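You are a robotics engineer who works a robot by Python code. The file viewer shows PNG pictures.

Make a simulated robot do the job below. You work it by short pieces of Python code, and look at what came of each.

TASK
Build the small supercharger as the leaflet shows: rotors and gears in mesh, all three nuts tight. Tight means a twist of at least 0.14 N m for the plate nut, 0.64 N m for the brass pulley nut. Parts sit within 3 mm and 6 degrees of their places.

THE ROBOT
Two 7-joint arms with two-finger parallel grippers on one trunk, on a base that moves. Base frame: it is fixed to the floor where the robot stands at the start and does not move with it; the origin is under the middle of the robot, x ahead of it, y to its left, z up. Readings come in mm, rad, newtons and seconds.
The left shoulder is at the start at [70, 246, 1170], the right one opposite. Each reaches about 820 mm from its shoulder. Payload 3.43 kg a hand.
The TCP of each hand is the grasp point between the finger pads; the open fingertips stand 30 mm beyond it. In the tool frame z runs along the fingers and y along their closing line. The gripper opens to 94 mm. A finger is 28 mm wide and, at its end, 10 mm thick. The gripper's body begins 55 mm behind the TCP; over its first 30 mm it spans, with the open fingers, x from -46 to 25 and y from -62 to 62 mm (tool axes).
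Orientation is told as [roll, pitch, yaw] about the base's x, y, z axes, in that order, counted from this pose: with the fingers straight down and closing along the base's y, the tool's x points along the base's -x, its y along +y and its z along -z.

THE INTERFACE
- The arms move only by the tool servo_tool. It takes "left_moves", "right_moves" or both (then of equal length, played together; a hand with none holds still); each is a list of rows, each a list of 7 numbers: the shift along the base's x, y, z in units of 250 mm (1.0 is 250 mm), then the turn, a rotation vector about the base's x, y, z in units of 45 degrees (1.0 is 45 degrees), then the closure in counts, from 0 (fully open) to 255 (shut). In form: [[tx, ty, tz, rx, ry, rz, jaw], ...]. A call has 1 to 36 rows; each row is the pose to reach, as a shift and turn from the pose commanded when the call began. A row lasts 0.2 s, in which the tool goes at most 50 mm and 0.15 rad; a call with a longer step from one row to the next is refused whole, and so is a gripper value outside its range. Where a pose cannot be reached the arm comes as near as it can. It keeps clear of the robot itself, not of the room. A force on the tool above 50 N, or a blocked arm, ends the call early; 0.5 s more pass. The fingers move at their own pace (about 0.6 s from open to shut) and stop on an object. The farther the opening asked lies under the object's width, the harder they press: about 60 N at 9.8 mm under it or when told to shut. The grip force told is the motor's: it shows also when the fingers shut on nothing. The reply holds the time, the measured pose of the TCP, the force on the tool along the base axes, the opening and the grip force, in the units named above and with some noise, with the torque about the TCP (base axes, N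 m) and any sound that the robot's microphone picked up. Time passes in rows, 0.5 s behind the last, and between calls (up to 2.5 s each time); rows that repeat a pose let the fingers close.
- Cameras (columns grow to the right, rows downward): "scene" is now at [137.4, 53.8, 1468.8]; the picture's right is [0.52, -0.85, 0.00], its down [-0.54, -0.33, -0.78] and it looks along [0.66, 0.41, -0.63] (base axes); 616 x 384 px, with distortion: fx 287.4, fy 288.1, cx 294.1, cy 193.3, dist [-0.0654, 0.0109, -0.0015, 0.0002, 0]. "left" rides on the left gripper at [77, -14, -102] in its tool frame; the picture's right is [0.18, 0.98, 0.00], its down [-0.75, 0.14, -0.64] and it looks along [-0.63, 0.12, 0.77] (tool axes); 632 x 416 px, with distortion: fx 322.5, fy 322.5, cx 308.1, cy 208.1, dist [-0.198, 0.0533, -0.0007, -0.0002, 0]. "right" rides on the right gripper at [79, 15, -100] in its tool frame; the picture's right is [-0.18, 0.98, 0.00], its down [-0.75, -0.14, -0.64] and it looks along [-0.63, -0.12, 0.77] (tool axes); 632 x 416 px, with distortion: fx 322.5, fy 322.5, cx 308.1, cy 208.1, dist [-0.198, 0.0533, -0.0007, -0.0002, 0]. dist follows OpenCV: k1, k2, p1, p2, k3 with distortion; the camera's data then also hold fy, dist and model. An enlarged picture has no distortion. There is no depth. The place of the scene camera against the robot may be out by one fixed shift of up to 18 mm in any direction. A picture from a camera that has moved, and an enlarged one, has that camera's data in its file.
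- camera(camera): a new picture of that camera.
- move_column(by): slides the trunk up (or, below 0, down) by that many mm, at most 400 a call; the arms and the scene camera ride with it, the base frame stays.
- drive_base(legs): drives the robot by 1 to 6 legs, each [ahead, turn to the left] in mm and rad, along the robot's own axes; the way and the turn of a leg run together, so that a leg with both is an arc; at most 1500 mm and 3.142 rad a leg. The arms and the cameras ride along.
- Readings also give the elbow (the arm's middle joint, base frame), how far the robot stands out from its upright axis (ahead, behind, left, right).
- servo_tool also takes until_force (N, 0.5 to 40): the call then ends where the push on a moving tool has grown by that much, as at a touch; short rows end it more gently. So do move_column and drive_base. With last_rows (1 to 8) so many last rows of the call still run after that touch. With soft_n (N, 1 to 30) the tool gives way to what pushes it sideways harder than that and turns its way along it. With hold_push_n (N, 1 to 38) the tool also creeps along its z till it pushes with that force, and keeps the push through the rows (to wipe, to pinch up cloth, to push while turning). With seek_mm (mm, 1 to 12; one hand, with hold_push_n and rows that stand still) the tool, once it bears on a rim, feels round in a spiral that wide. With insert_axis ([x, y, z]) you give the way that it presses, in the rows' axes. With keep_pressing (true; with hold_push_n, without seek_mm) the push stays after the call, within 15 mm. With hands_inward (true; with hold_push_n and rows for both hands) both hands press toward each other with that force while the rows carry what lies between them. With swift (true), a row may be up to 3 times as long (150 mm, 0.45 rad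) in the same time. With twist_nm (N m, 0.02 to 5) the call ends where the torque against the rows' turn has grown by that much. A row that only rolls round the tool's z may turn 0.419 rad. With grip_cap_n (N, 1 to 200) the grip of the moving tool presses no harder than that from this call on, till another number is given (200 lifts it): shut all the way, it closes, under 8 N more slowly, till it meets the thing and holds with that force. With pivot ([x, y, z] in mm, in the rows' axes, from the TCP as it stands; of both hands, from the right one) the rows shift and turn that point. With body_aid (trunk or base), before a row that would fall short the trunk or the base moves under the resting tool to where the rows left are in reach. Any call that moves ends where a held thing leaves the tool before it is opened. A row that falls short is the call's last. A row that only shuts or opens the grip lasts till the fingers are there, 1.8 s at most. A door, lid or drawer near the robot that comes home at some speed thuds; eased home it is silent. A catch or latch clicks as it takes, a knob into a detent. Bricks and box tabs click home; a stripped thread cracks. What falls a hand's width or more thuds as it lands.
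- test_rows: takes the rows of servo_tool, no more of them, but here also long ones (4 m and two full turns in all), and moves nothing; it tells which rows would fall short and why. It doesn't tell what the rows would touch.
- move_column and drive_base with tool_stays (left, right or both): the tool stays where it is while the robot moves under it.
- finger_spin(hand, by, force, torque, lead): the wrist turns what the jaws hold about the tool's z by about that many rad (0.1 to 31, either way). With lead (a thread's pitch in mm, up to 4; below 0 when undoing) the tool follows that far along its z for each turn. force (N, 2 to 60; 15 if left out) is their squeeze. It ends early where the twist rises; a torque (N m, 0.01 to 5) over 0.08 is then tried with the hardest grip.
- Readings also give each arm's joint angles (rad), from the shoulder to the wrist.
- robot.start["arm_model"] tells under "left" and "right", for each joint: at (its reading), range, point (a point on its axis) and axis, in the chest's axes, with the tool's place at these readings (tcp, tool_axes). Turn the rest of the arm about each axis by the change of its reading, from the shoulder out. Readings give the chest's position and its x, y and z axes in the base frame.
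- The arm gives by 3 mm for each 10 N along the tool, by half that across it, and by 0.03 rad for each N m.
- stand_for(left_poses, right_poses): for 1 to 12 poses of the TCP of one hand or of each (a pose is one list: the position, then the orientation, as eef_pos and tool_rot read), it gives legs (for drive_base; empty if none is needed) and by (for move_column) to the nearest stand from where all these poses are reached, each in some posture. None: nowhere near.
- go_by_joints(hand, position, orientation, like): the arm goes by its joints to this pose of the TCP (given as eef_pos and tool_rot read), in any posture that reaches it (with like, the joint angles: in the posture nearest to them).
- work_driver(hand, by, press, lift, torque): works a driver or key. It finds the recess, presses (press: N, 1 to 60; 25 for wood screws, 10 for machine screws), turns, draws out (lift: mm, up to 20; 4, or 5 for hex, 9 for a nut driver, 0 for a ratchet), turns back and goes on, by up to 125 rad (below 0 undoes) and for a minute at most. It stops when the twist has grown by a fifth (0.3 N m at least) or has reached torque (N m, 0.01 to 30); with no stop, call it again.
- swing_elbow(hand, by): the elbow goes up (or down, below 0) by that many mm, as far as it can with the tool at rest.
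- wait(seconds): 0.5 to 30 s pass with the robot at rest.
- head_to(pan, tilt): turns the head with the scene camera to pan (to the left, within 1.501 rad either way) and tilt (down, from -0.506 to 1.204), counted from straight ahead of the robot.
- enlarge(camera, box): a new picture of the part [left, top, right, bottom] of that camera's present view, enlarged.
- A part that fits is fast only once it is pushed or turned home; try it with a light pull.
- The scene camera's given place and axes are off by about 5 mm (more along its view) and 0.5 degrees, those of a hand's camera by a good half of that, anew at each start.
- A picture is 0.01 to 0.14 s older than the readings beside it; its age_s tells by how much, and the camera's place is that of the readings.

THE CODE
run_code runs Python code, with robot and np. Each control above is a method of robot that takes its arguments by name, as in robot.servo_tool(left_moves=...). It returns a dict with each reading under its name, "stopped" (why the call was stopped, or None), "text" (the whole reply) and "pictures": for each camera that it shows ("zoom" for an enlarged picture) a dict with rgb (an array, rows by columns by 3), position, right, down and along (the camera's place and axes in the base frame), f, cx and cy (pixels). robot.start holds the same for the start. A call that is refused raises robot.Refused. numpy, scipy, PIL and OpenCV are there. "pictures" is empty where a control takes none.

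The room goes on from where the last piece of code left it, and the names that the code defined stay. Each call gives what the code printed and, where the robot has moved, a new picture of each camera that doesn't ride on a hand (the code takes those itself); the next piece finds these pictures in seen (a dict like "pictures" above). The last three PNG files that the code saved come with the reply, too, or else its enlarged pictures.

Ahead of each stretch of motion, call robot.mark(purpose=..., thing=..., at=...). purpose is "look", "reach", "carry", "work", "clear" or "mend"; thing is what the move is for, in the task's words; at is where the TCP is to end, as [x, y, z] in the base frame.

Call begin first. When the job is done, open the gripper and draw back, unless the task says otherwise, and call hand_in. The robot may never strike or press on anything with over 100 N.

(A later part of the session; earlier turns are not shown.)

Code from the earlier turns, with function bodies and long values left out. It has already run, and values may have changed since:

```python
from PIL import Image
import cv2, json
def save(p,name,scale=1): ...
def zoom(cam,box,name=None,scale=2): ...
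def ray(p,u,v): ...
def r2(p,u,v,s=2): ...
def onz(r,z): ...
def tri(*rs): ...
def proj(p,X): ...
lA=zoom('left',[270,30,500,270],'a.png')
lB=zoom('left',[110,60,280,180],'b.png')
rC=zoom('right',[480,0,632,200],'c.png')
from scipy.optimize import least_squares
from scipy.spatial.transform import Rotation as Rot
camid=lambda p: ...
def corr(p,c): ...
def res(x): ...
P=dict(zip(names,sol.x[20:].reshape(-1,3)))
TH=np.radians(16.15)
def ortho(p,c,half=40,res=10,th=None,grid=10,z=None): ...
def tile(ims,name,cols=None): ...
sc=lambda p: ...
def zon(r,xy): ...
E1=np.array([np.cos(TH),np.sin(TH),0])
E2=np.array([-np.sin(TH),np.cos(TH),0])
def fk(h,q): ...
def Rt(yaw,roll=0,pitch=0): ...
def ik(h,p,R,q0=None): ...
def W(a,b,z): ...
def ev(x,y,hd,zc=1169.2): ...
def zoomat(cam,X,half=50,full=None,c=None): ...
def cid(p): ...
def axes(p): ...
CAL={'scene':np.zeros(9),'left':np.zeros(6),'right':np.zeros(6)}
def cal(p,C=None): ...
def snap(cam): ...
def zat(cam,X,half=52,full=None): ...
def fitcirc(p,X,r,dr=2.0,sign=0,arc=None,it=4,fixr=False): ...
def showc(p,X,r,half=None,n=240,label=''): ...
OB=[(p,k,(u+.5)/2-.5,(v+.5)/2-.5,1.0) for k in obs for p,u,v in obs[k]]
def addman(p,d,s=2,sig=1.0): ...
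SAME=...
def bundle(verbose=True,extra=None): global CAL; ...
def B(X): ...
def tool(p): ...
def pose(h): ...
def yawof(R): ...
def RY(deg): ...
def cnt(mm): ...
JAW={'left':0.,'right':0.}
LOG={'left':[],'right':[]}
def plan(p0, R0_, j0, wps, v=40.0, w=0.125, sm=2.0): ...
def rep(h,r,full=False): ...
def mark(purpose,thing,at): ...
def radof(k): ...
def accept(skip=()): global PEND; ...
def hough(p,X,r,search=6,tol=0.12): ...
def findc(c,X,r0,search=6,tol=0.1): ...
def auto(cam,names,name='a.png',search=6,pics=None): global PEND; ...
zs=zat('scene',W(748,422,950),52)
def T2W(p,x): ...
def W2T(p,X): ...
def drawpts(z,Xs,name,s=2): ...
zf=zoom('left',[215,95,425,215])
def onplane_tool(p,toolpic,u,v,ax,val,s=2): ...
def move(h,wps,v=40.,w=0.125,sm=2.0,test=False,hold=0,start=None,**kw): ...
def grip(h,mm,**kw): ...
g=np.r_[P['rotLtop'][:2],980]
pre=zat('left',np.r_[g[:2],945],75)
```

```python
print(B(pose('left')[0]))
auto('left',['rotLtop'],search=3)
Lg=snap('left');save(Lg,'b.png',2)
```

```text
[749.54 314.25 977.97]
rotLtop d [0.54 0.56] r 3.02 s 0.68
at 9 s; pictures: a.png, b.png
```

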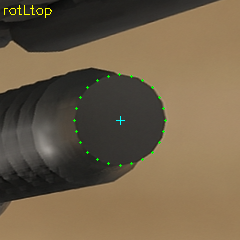

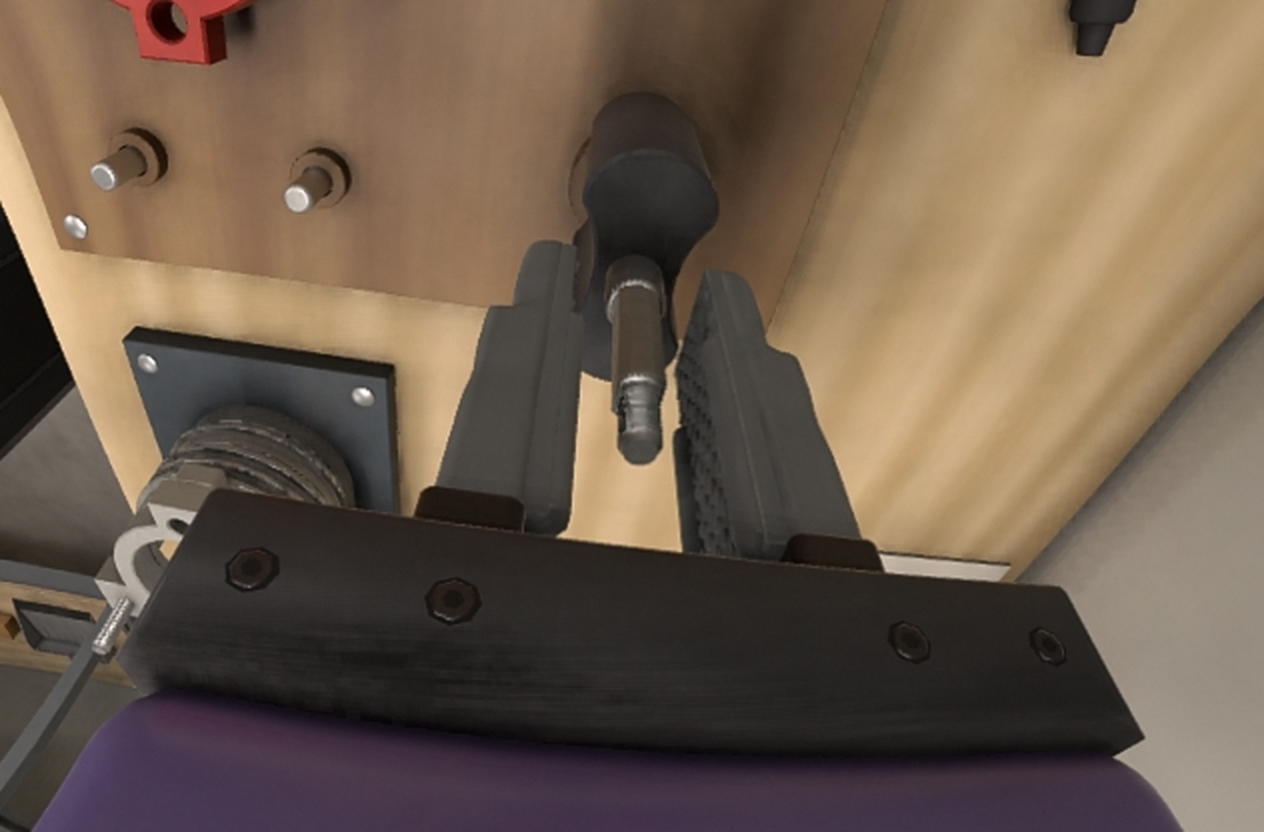

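```python
accept();auto('left',['A_fr','B_fl','B_bl','pin1','pin2'],search=3);accept();bundle()
for k in['rotLtop','dow_l','dow_r','stud_f','stud_b','hole_l','hole_r']:print(k,B(P[k]))
g=np.r_[P['rotLtop'][:2],979.5]
r=move('left',[(g,RY(-90),cnt(16)),(None,None,255)],sm=1,hold=3)
p=zat('left',np.r_[g[:2],996]);X,rr,s=findc(cal(p),np.r_[g[:2],P['rotLtop'][2]],3.0,3);print(W2T(p,X),rr,s)
```

```text
A_fr d [-0.21  0.9 ] r 4.88 s 0.77
B_fl d [-0.22  0.63] r 4.96 s 0.87
B_bl d [-0.15  0.46] r 4.98 s 0.83
pin1 d [-0.59  0.95] r 3.40 s 0.66
pin2 d [-0.13  0.47] r 3.42 s 0.78
cost 35.1 n 119
scene [-1.5  -3.03  5.52] [ 0.22  0.1  -0.39] [  0.36   3.33 -17.3 ] sd [2.68 2.85 2.96] [0.11 0.11 0.1 ]
left [-4.39  1.61  5.85] [ 0.02  0.15 -0.05] [] sd [0.69 1.64 1.96] [0.11 0.1  0.09]
right [-1.03  2.23 -1.89] [-0.11 -0.05  0.17] [] sd [1.66 2.21 2.07] [0.22 0.17 0.17]
pose res max 0.29423161754585353 0.0208930555009811
rotLtop [749.95 312.66 996.29]
dow_l [604.82 187.33 936.9 ]
dow_r [604.24  59.67 936.9 ]
stud_f [558.76 123.48 962.48]
stud_b [650.58 123.33 962.48]
hole_l [604.44 145.38 878.93]
hole_r [604.08 101.55 878.93]
left t 11.3 tcp [750.19 312.62 980.41] yaw -90.08 tilt [0.03 0.3 ] F [ 0.1   1.43 -4.  ] T [ 0.02 -0.01  0.  ] open 8.5 grip 59.9 stopped None
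    left joints allow a turn about the tool's z of: [4.538, -1.396]
[ -0.7   -0.01 -15.89] 3.238266830721219 0.19074653940013397
at 11 s; pictures: scene, a.png
```

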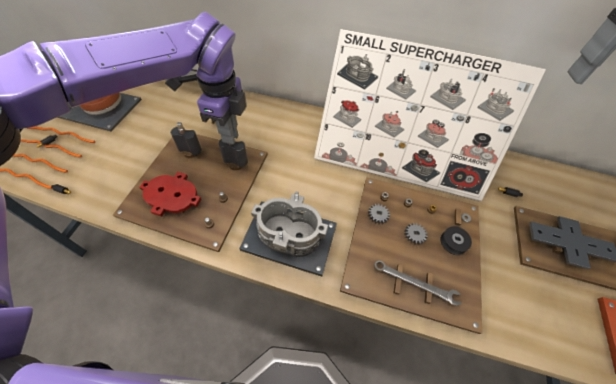

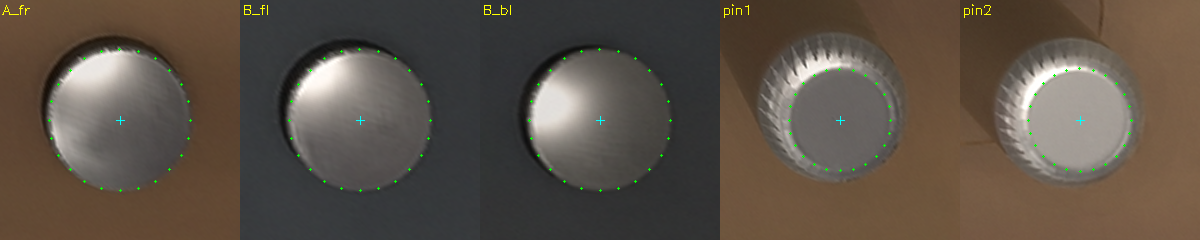

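```python
p0,_=pose('left');GR={'rotL':p0.copy()}
BL=W(604.65,145.4,0)
mark('carry','long rotor',BL+[0,0,982])
r=move('left',[(p0+[0,0,20],RY(-90),None,14),(p0+[0,0,85],None,None),(BL+[0,0,1082]+15*E2+5*E1,None,None),(BL+[0,0,1060],RY(-90.1),None,20)])
a=zat('scene',BL+[0,0,965],52);save(a,'a.png',2)
b=snap('left');save(b,'b.png',2)
```

```text
left t 15.1 tcp [ 605.75  142.68 1061.31] yaw -89.99 tilt [ 0.07 -0.22] F [ 0.04 -0.22 -2.8 ] T [ 0.03 -0.02 -0.01] open 8.4 grip 59.8 stopped None
    left joints allow a turn about the tool's z of: [5.061, -0.873]
at 15 s; pictures: scene, a.png, b.png
```

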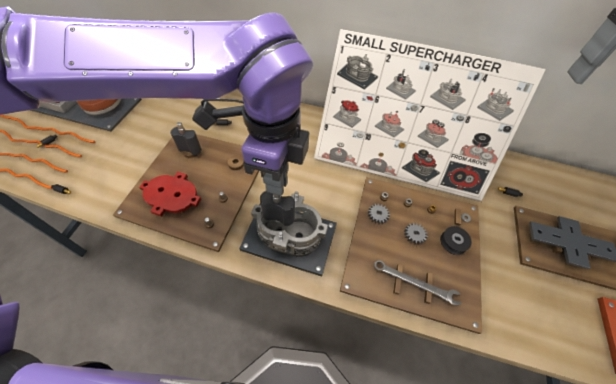

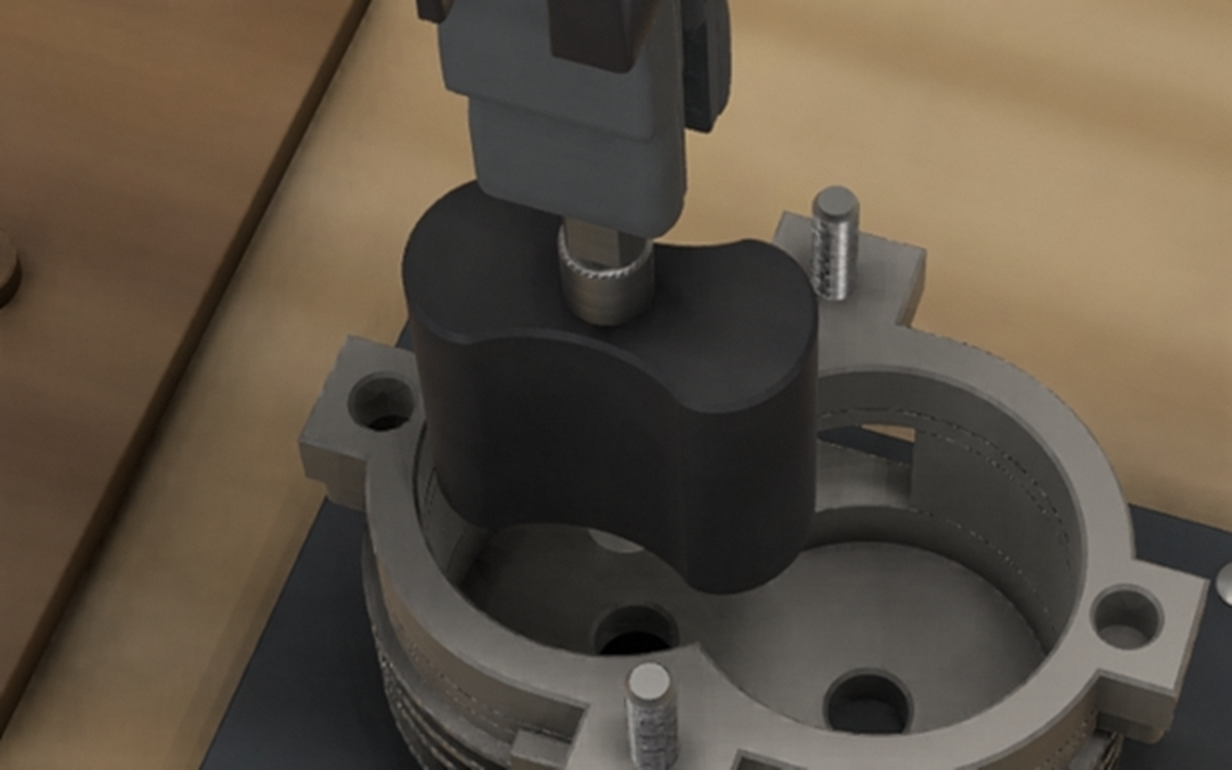

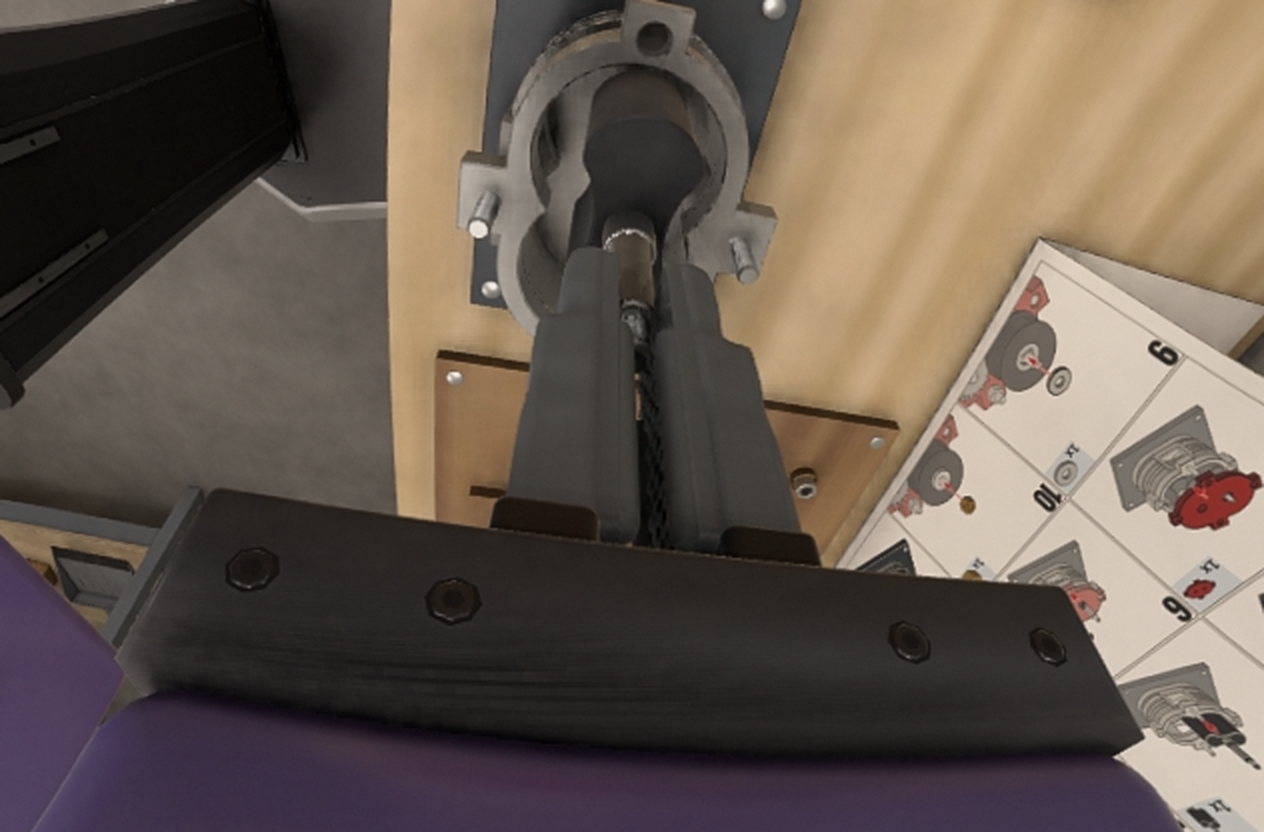

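```python
auto('left',['dow_l','stud_f','stud_b','B_fr','B_bl','C_fl','C_bl'],search=3)
pz=zat('left',T2W(b,[10,0,55]),75);save(pz,'b.png',2)
```

```text
dow_l d [ 0.72 -0.39] r 4.69 s 0.68
stud_f d [ 1.28 -1.83] r 2.98 s 0.92
stud_b d [ 1.65 -1.9 ] r 2.97 s 0.63
B_fr d [ 1.52 -2.23] r 4.87 s 0.77
B_bl d [ 1.48 -1.28] r 4.95 s 0.91
C_fl d [ 1.81 -2.53] r 4.81 s 0.66
C_bl d [ 2.35 -1.89] r 4.66 s 0.44
at 15 s; pictures: a.png, b.png
```

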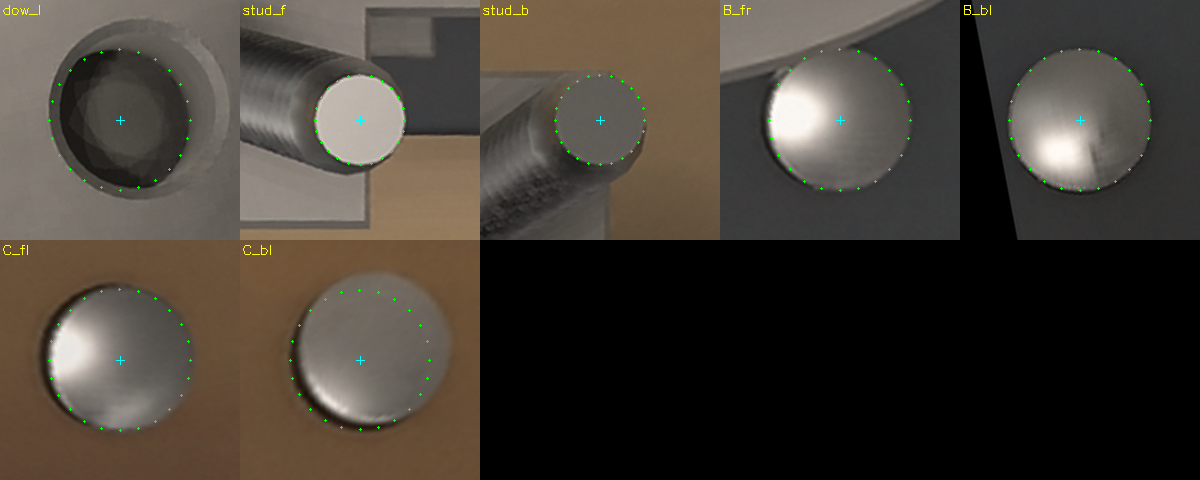

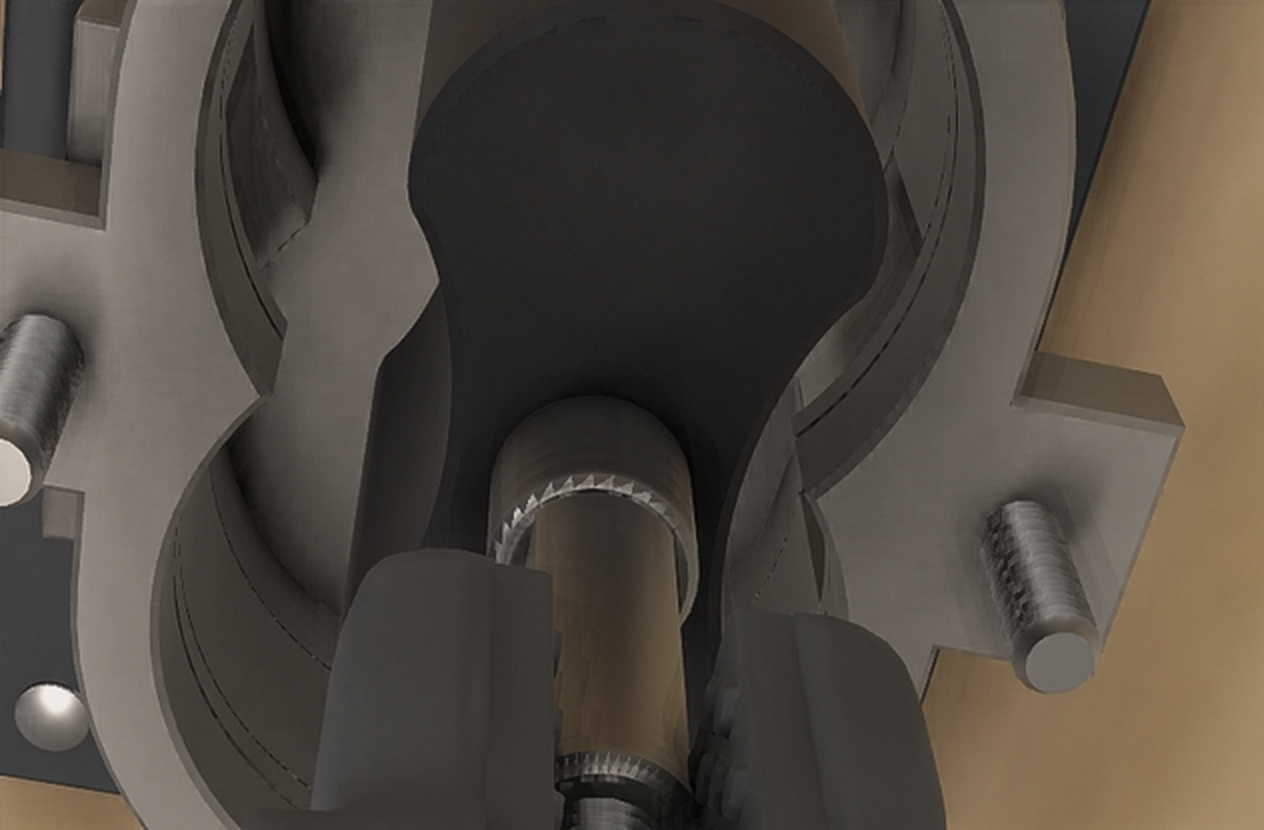

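```python
accept(skip=['dow_l','C_bl'])
FO=[(zf,975,335,1,1,49.9),(zf,865,625,-1,1,49.9),(zf,278,211,1,-1,49.9),(lA,727,438,1,1,94),(lB,768,393,1,-1,94),(pre,932,285,1,1,25.9),(pre,407,190,1,-1,25.9),(pre,800,705,-1,1,25.9),(rC,285,516,1,1,94),(rC,278,697,-1,1,94)]
FS=[(zs,zf,1016,70,1,1,49.9),(zs,zf,1152,101,-1,1,49.9)]
FP=np.array([13.7,1.3,28.0]);KK={}
key=lambda p:tuple(np.round(p['position'],1))
def ttool(p,K,C=None):
    t,R=tool(p);c=cal(p,C)['position'];Rk=Rot.from_rotvec(K[3:]).as_matrix()
    return c+K[:3]+Rk@(t-c),Rk@R
def bundle(verbose=True):
    global CAL,FP,KK
    nm=sorted({o[1] for o in OB});ix={k:i for i,k in enumerate(nm)};pics={}
    for o in OB:pics.setdefault(id(o[0]),(o[0],[]))[1].append(o)
    kd={key(p):p['cam'] for p,_ in pics.values()};keys=sorted(kd);kx={k:i for i,k in enumerate(keys)}
    ks=np.array([[.5]*3+[.001]*3 if kd[k]=='scene' else [1.2]*3+[.002]*3 for k in keys])
    pre_=[(p,[ix[o[1]] for o in l],np.array([o[2:4] for o in l]),np.array([o[4] for o in l])[:,None],kx[key(p)]) for p,l in pics.values()]
    nk=len(keys)*6;P0=np.array([P[k] for k in nm])
    def unp(x):return {'scene':x[:9],'left':x[9:15],'right':x[15:21]},x[21:24],x[24:24+nk].reshape(-1,6),x[24+nk:].reshape(-1,3)
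    def f(x):
        C,F,K,X=unp(x);o=[]
        for p,i,uv,sg,k in pre_:o.append(((proj(corr(cal(p,C),K[k]),X[i])-uv)/sg).ravel())
        for p,u,v,sx,sy,op in FO:o.append((proj(cal(p,C),T2W(p,[sx*F[0],sy*(op/2+F[1]),F[2]]))[0]*2+.5-[u,v])/4)
        for p,hp,u,v,sx,sy,op in FS:
            t,R=ttool(hp,K[kx[key(hp)]],C);o.append((proj(corr(cal(p,C),K[kx[key(p)]]),t+R@[sx*F[0],sy*(op/2+F[1]),F[2]])[0]*2+.5-[u,v])/2.5)
        o+=[(F-[13.8,1.2,29])/[.3,.5,1],x[:3]/4,x[3:6]/0.007,x[6:9]/10,x[9:12]/3,x[12:15]/0.005,x[15:18]/3,x[18:21]/0.005,(K/ks).ravel()]
        for g in SAME:
            z=X[[ix[k] for k in g if k in ix],2]
            if len(z)>1:o.append((z-z.mean())/0.1)
        o.append(((X-P0)/30).ravel())
        return np.concatenate(o)
    x0=np.r_[CAL['scene'],CAL['left'],CAL['right'],FP,np.array([KK.get(k,np.zeros(6)) for k in keys]).ravel(),P0.ravel()]
    s=least_squares(f,x0,x_scale='jac',loss='soft_l1',f_scale=2.0,max_nfev=12)
    CAL,FP,K,X=unp(s.x);KK.update({k:K[kx[k]].copy() for k in keys})
    for k in nm:P[k]=X[ix[k]].copy()
    if verbose:
        print('cost',round(s.cost,1),'n',len(OB),'finger',FP)
        cov=np.sqrt(np.diag(np.linalg.inv(s.jac.T@s.jac)))
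        for c,i in(('scene',0),('left',9),('right',15)):print(c,CAL[c][:3],np.degrees(CAL[c][3:6]),CAL[c][6:],'sd',cov[i:i+3],np.degrees(cov[i+3:i+6]))
        if verbose>1:
            for k in keys:print(kd[k],B(np.array(k)),B(KK[k][:3]),np.degrees(B(KK[k][3:])))
        for p,i,uv,sg,k in pre_:
            e=np.linalg.norm((proj(corr(cal(p),K[k]),X[i])-uv)/sg,axis=1)
            for j in np.where(e>3)[0]:print(' out',p['cam'],p['position'],nm[i[j]],round(e[j],1))
def full(p):return corr(cal(p),KK.get(key(p),np.zeros(6)))
def truetool(p):return ttool(p,KK.get(key(p),np.zeros(6)))
bundle(2)
for k in['rotLtop','dow_l','dow_r','stud_f','stud_b','hole_l','hole_r']:print(k,B(P[k]))
t,R=truetool(b);print('true tcp',B(t),yawof(R),np.degrees([R[:,2]@E1,R[:,2]@E2]))
print(np.mean(LOG['left'],0),np.std(LOG['left'],0))
```

```text
cost 27.1 n 124 finger [13.77  1.02 28.79]
scene [-2.14 -3.5   5.  ] [ 0.17  0.09 -0.54] [  0.56   2.17 -17.7 ] sd [2.86 3.06 3.29] [0.11 0.13 0.1 ]
left [-3.51 -0.18  6.45] [-0.01  0.12 -0.19] [] sd [0.28 0.67 0.91] [0.1  0.11 0.1 ]
right [-3.97  5.   -1.2 ] [-0.05 -0.03  0.1 ] [] sd [0.81 0.97 2.07] [0.21 0.19 0.18]
scene [ 146.94   13.46 1468.8 ] [-0.06  0.04  0.18] [ 0.01 -0.01  0.  ]
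left [ 453.55  460.73 1276.9 ] [-0.02  0.19  0.73] [ 0.01 -0.03  0.01]
scene [ 345.33   27.32 1441.  ] [-0.05  0.01 -0.09] [-0.    0.01 -0.  ]
scene [ 345.37   27.1  1441.  ] [ 0.12 -0.01 -0.12] [-0.01 -0.01  0.01]
left [ 428.72  303.43 1276.7 ] [ 0.62 -0.05  0.4 ] [ 0.03 -0.06 -0.06]
right [ 318.65 -483.62 1332.9 ] [-0.04  0.15 -0.04] [ 0.    0.01 -0.  ]
left [ 591.51  220.26 1162.6 ] [-0.87  0.16 -0.31] [ 0.07  0.03 -0.04]
left [ 734.   392.  1162.6] [ 0.27  0.12 -0.07] [-0.01  0.02  0.06]
left [ 735.83  391.48 1079.6 ] [-0.16 -0.98 -0.83] [-0.   -0.    0.05]
right [ 725.13 -284.32 1332.6 ] [0.01 0.16 0.4 ] [ 0.02 -0.    0.  ]
rotLtop [750.65 313.37 994.33]
dow_l [605.47 187.16 935.05]
dow_r [605.29  59.1  935.05]
stud_f [559.47 123.07 960.83]
stud_b [651.5  123.07 960.83]
hole_l [604.25 144.63 878.75]
hole_r [604.01 100.81 878.75]
true tcp [ 604.79  142.94 1060.9 ] -90.02851308796316 [ 0.04 -0.15]
[-0.66 -0.37  0.47] [0.61 0.66 0.47]
at 15 s; pictures: none, as the robot has not moved
```

```python
def circ(c,r,n=48,R=np.eye(3)):
    a=np.linspace(0,2*np.pi,n,endpoint=False);return np.array(c)+np.c_[r*np.cos(a),r*np.sin(a),0*a]@R.T
def overlay(z,Xs,name,s=2,gain=1.0):
    im=cv2.resize(np.clip(z['rgb']*gain,0,255).astype(np.uint8),None,fx=s,fy=s,interpolation=cv2.INTER_CUBIC)
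    cols=[(0,255,0),(255,255,0),(0,255,255),(255,0,255),(255,128,0),(128,128,255)]
    for i,X in enumerate(Xs):
        for u,v in proj(full(z),X):
            if abs(u)<5000 and abs(v)<5000:cv2.circle(im,(int(round((u+.5)*s-.5)),int(round((v+.5)*s-.5))),1,cols[i%6],-1)
    Image.fromarray(im).save(name)
def hcen():return (P['dow_l']+P['dow_r'])/2*[1,1,0]*0.5+(P['stud_f']+P['stud_b'])/2*[1,1,0]*0.5
HC0=hcen();BL=HC0+22*E2;BR=HC0-22*E2;ZH=P['dow_l'][2]+0.7
t,R=truetool(b)
Xs=[circ(t+R@[0,0,46.5],7,R=R),circ(t+R@[0,0,46.5],32,120,R=R),circ(t+R@[0,0,34.5],7,R=R),np.r_[circ(BL+[0,0,ZH],34,120),circ(BR+[0,0,ZH],34,120)]]
overlay(a,Xs,'a.png',gain=1.8);overlay(pz,Xs,'b.png',gain=1.8)
```

```text
at 15 s; pictures: a.png, b.png
```

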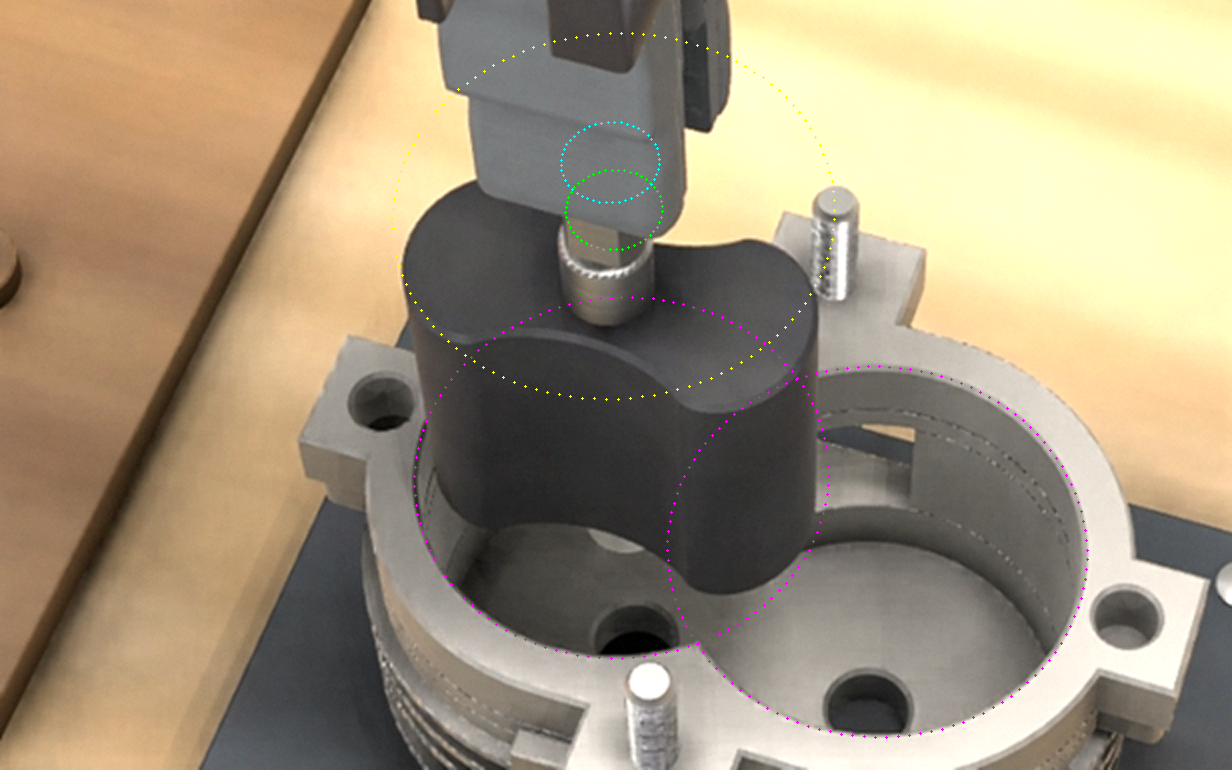

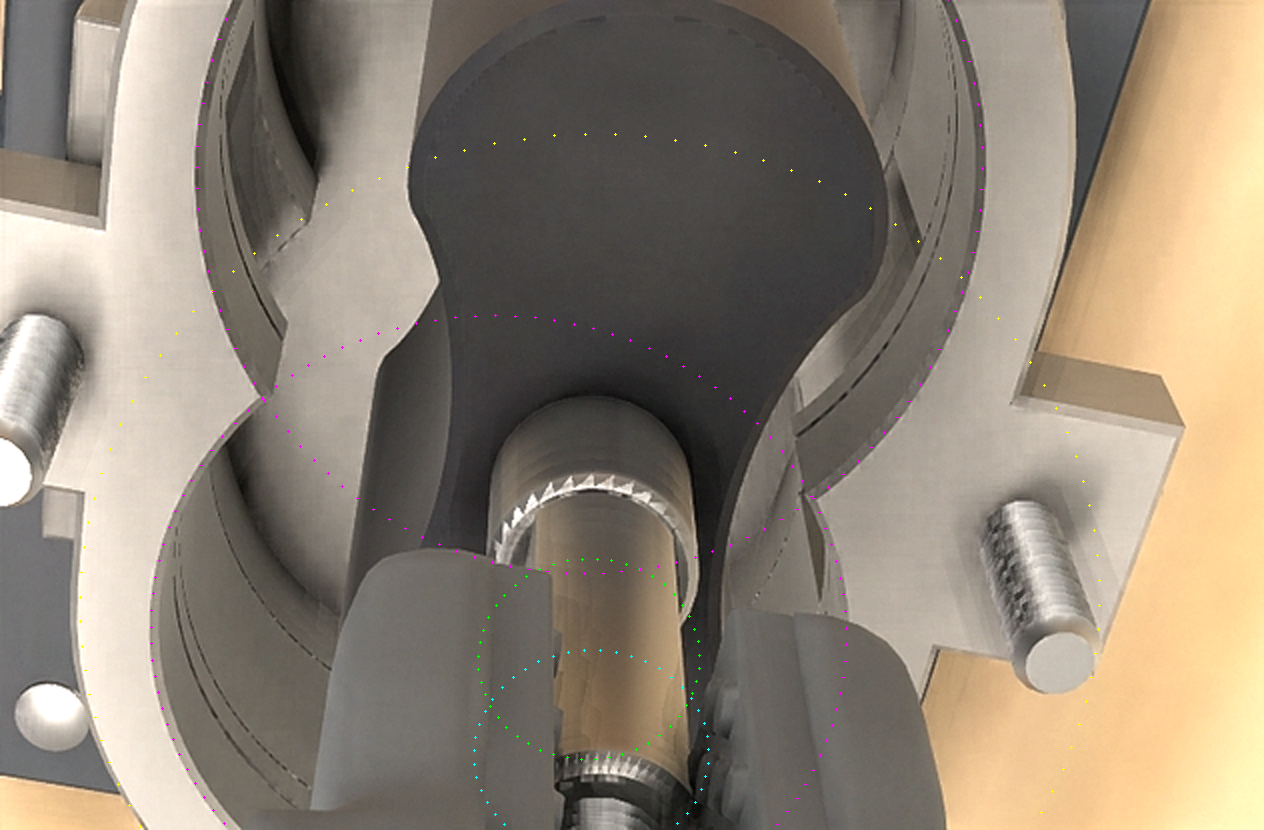

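```python
def edgefit(items,x0,model,name=None):
    # items: list of (picture, [(u,v) at scale 2], index of curve); model(x)-> list of 3D curves
    def f(x):
        cs=model(x);o=[]
        for p,pts,i in items:
            q=proj(full(p),cs[i])*2+.5
            for uv in pts:
                A=q;Bq=np.roll(q,1,0);d=Bq-A;tt=np.clip(((uv-A)*d).sum(1)/(d*d).sum(1),0,1)
                o.append(np.linalg.norm(A+tt[:,None]*d-uv,axis=1).min())
        return np.array(o)
    s=least_squares(f,x0,x_scale=0.1);return s.x,np.sqrt(np.mean(s.fun**2))
items=[(pz,[(590,395),(545,406),(640,408),(505,440),(680,447)],0),(a,[(606,326),(580,319),(634,318)],0)]
x,e=edgefit(items,np.r_[t[:2],994,6.9],lambda x:[circ(x[:3],x[3],200)]);print(B(x[:3]),x[3],e,(x[:3]-t)@R)
x0_,e=edgefit([(pre,[(640,226),(585,237),(695,238),(540,275),(742,283)],0)],[934.],lambda y:[circ(np.r_[P['rotLtop'][:2],y[0]],x[3],200)]);print('before',x0_,e)
c0=x[:3]
def rotor_outline(c,ang=0,R=np.eye(3)):
    pts=[]
    for s in(1,-1):
        aa=np.radians(np.linspace(-110,110,30));pts+=[s*np.array([15.5*np.sin(k),16.5+15.5*np.cos(k),0]) for k in aa]
    pts=np.array(pts)@Rot.from_euler('z',TH+np.radians(ang)).as_matrix().T
    return c+pts@R.T
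Xs=[circ(c0,x[3]),rotor_outline(c0),rotor_outline(c0-[0,0,55]),circ(c0-[0,0,64],6.9),circ(BL+[0,0,ZH],34,120)]
overlay(a,Xs,'a.png',gain=1.8)
hz=zoom('left',[250,0,400,100]);hz['cam']='left';overlay(hz,Xs,'b.png',gain=1.8)
```

```text
[604.83 144.52 993.01] 7.004530155539397 0.5165208705938962 [ 1.75 -0.01 67.89]
before [933.09] 0.47653516980728566
at 15 s; pictures: a.png, b.png
```

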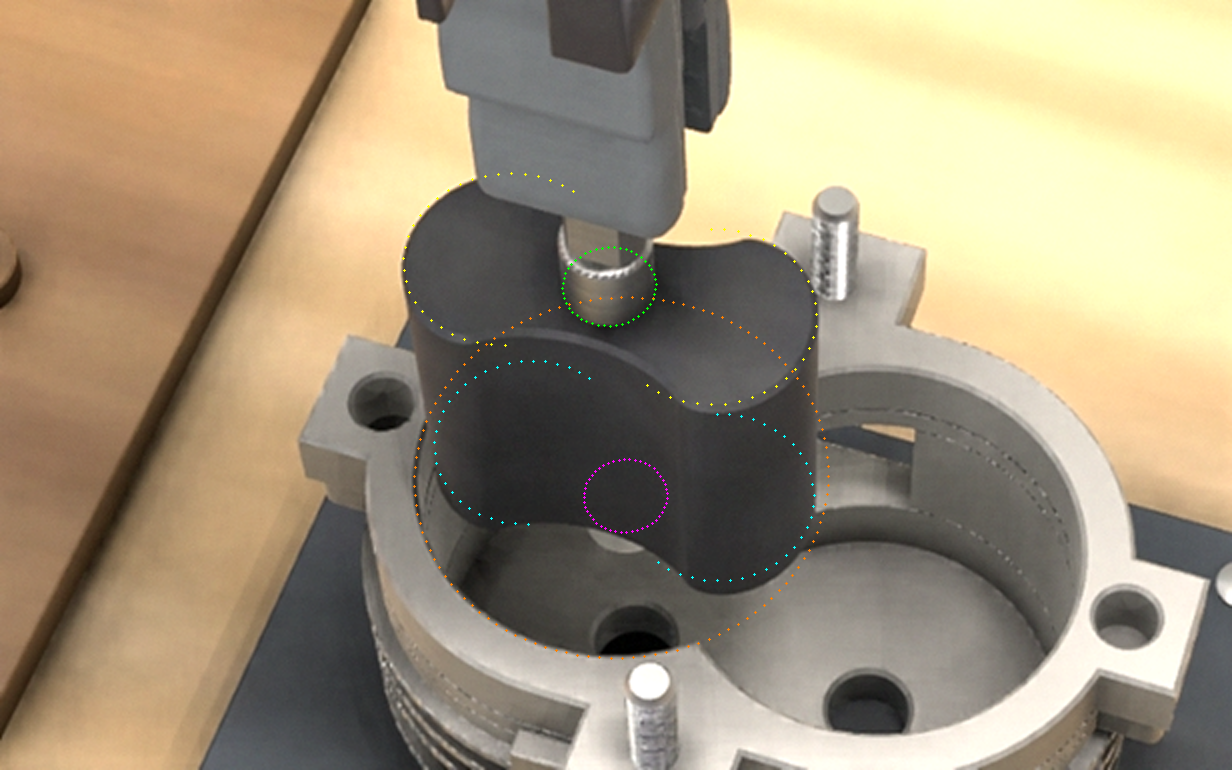

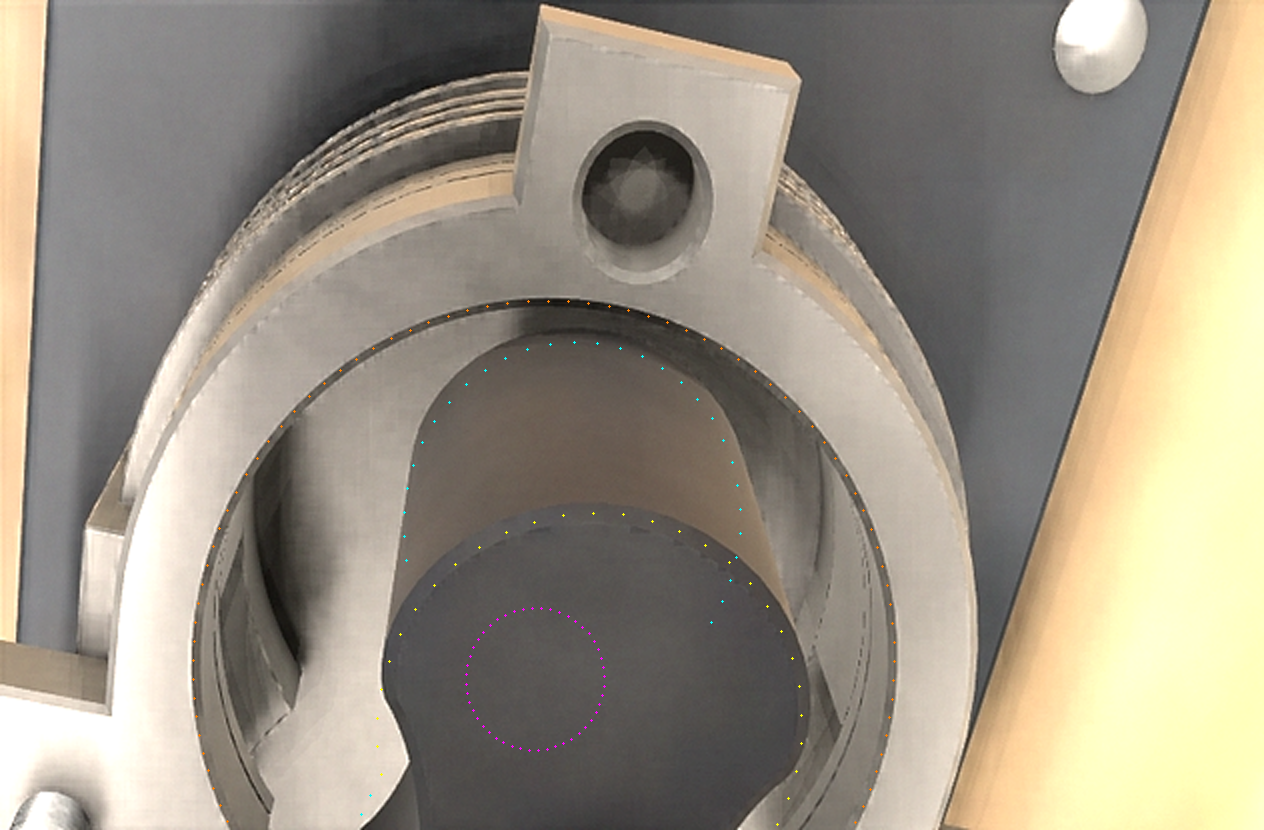

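```python
save(p,'c.png',1)
def rel(h,steps,**kw):
    p0,R0_=pose(h);w=[]
    for s in steps:
        d=s[0];R=None
        if len(s)>1 and s[1] is not None:R=Rot.from_euler('z',np.radians(s[1])).as_matrix()@R0_
        w.append((p0+W(*d),R,s[2] if len(s)>2 else None)+tuple(s[3:]))
    return move(h,w,start=(p0,R0_),**kw)
r=rel('left',[((0.6,0.4,-5),None,None,5),((0.6,0.4,-64),None,None,5)],until_force=8,sm=1)
a=zat('scene',BL+[0,0,950],52);save(a,'a.png',2)
b=snap('left');save(b,'b.png',2)
```

```text
left t 18.5 tcp [ 605.66  145.38 1003.63] yaw -90.06 tilt [ 0.06 -0.38] F [ 0.35 -0.94 -2.1 ] T [-0.17 -0.01  0.01] open 8.4 grip 59.9 stopped stopped in row 14 (left hand): the force on the tool changed by as much as was asked; the commanded pose now lies on the row's line, as far along as the tool got
    left joints allow a turn about the tool's z of: [5.236, -1.571]
    stopped in row 14 (left hand): the force on the tool changed by as much as was asked; the commanded pose now lies on the row's line, as far along as the tool got
at 19 s; pictures: scene, c.png, a.png, b.png
```

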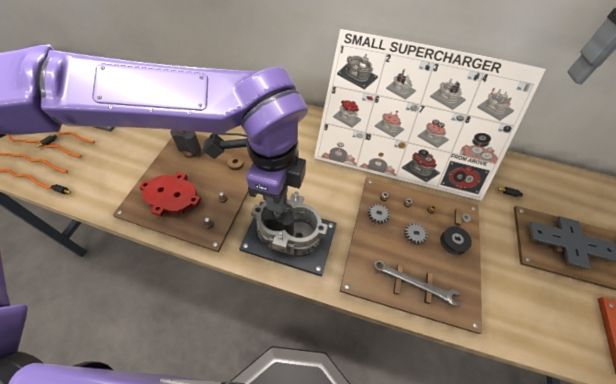

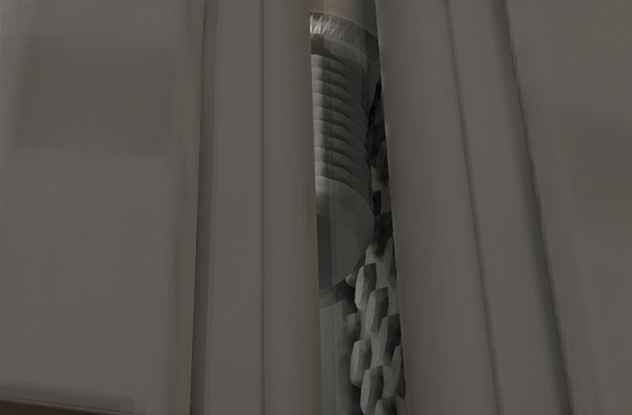

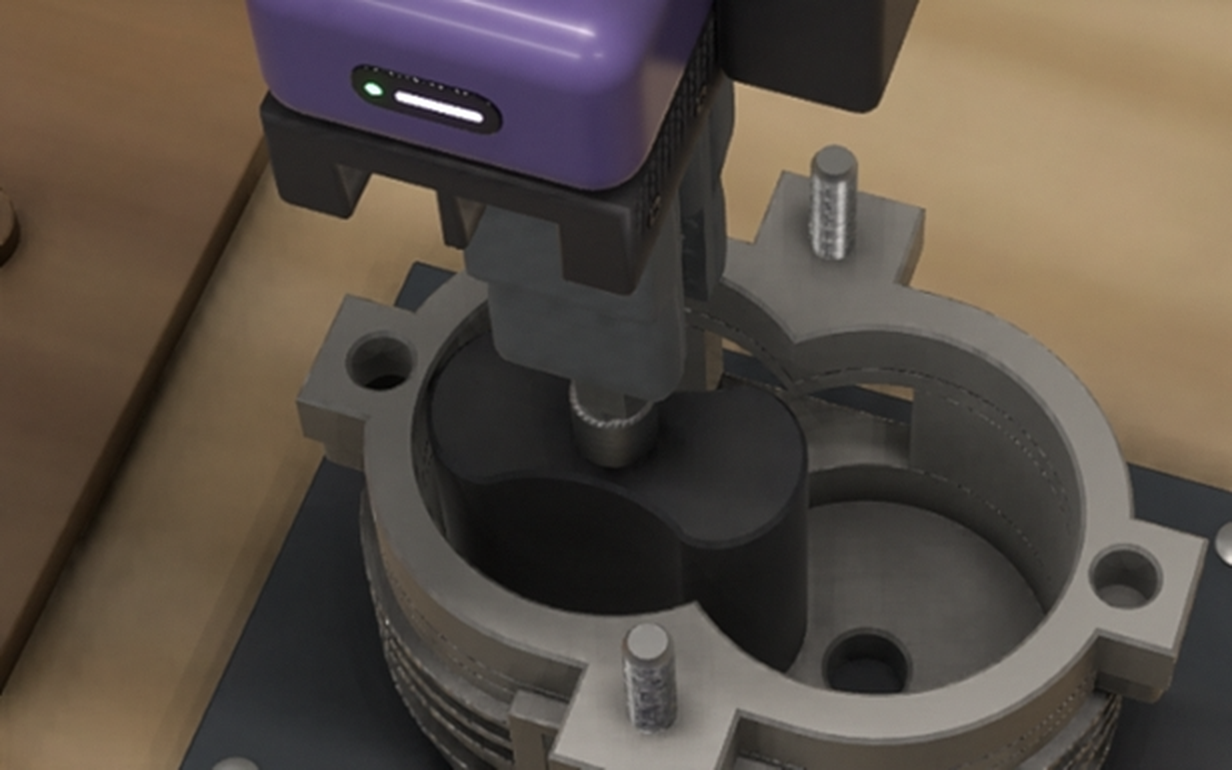

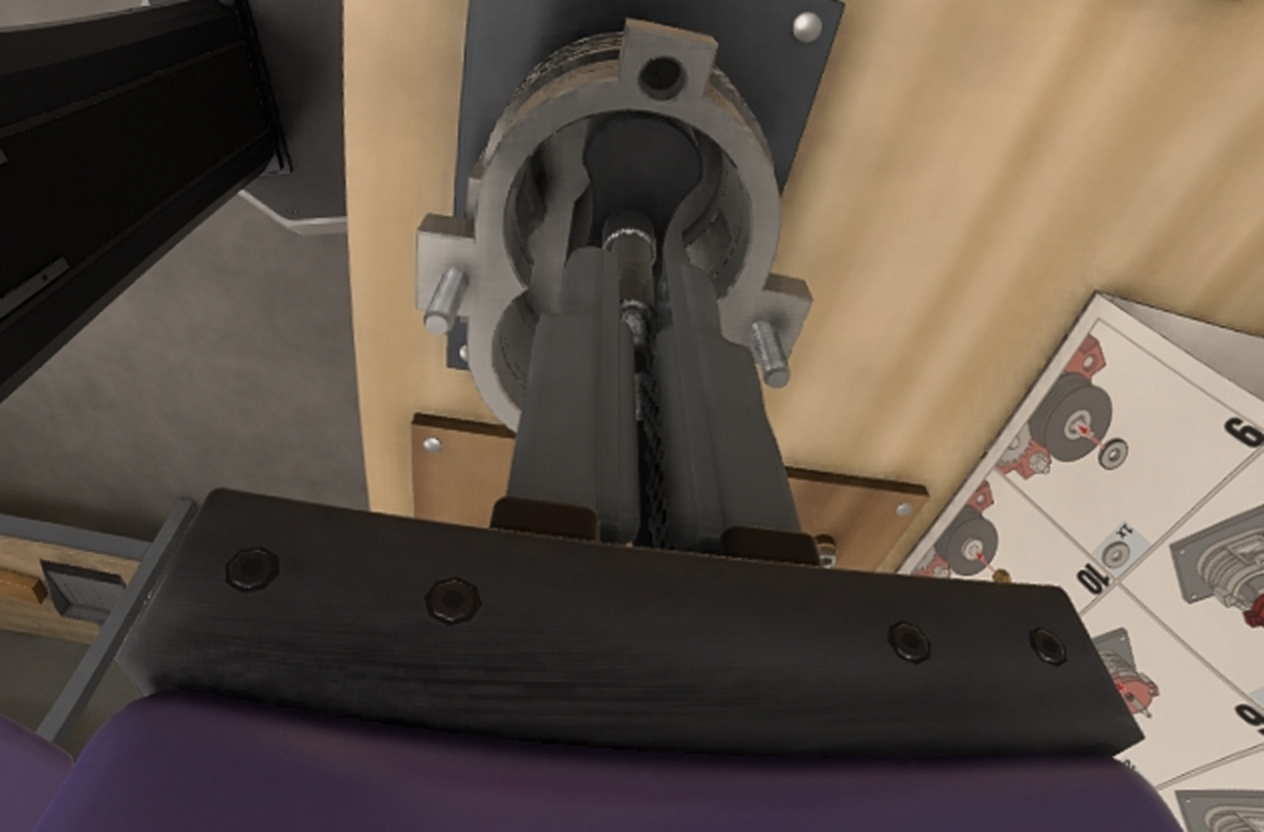

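```python
auto('left',['dow_l','stud_f','stud_b','B_bl','C_fl'],search=3);accept()
bundle(1);HC0=hcen();BL=HC0+22*E2;BR=HC0-22*E2;ZH=P['dow_l'][2]+0.7;print(B(HC0),ZH)
t,R=truetool(b);print(B(t),B(t+R@[1.75,0,67.9]))
c0=BL+[0,0,ZH-0.5]
overlay(a,[circ(c0,7),rotor_outline(c0)],'b.png',gain=1.8)
# short rotor
x,e=edgefit([(zs,[(557,437),(530,425),(585,425),(596,408)],0)],P['rotLtop'][:2]+105*E2[:2],lambda x:[circ(np.r_[x,933.1],7,200)]);RS=np.r_[x,933.1];print(B(RS),e)
print(B(zon(r2(full(zs),521,313),RS)),B(zon(r2(full(zs),545,372),RS)))
overlay(zs,[circ(RS,7),rotor_outline(RS),circ(RS+[0,0,12],7),circ(RS+[0,0,27],6)],'c.png',gain=1.8)
```

```text
dow_l d [0.28 0.87] r 5.20 s 0.69
stud_f d [0.17 0.98] r 2.96 s 0.81
stud_b d [0.28 0.78] r 2.97 s 0.73
B_bl d [0.44 0.93] r 4.97 s 0.90
C_fl d [0.48 0.93] r 4.93 s 0.74
cost 27.7 n 129 finger [13.76  1.01 28.84]
scene [-2.32 -3.7   5.05] [ 0.16  0.11 -0.54] [  0.51   2.3  -17.86] sd [2.87 3.07 3.29] [0.11 0.12 0.1 ]
left [-3.46 -0.23  6.6 ] [-0.01  0.1  -0.2 ] [] sd [0.27 0.65 0.89] [0.09 0.1  0.1 ]
right [-3.99  4.95 -1.13] [-0.06 -0.03  0.1 ] [] sd [0.81 0.96 2.06] [0.21 0.18 0.17]
[605.48 123.24   0.  ] 935.6745500218034
[ 605.54  144.67 1003.63] [605.53 145.96 935.72]
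[744.6  438.54 933.1 ] 12.024111493761065
[745.29 437.87 967.43] [745.11 438.04 951.81]
at 19 s; pictures: a.png, b.png, c.png
```

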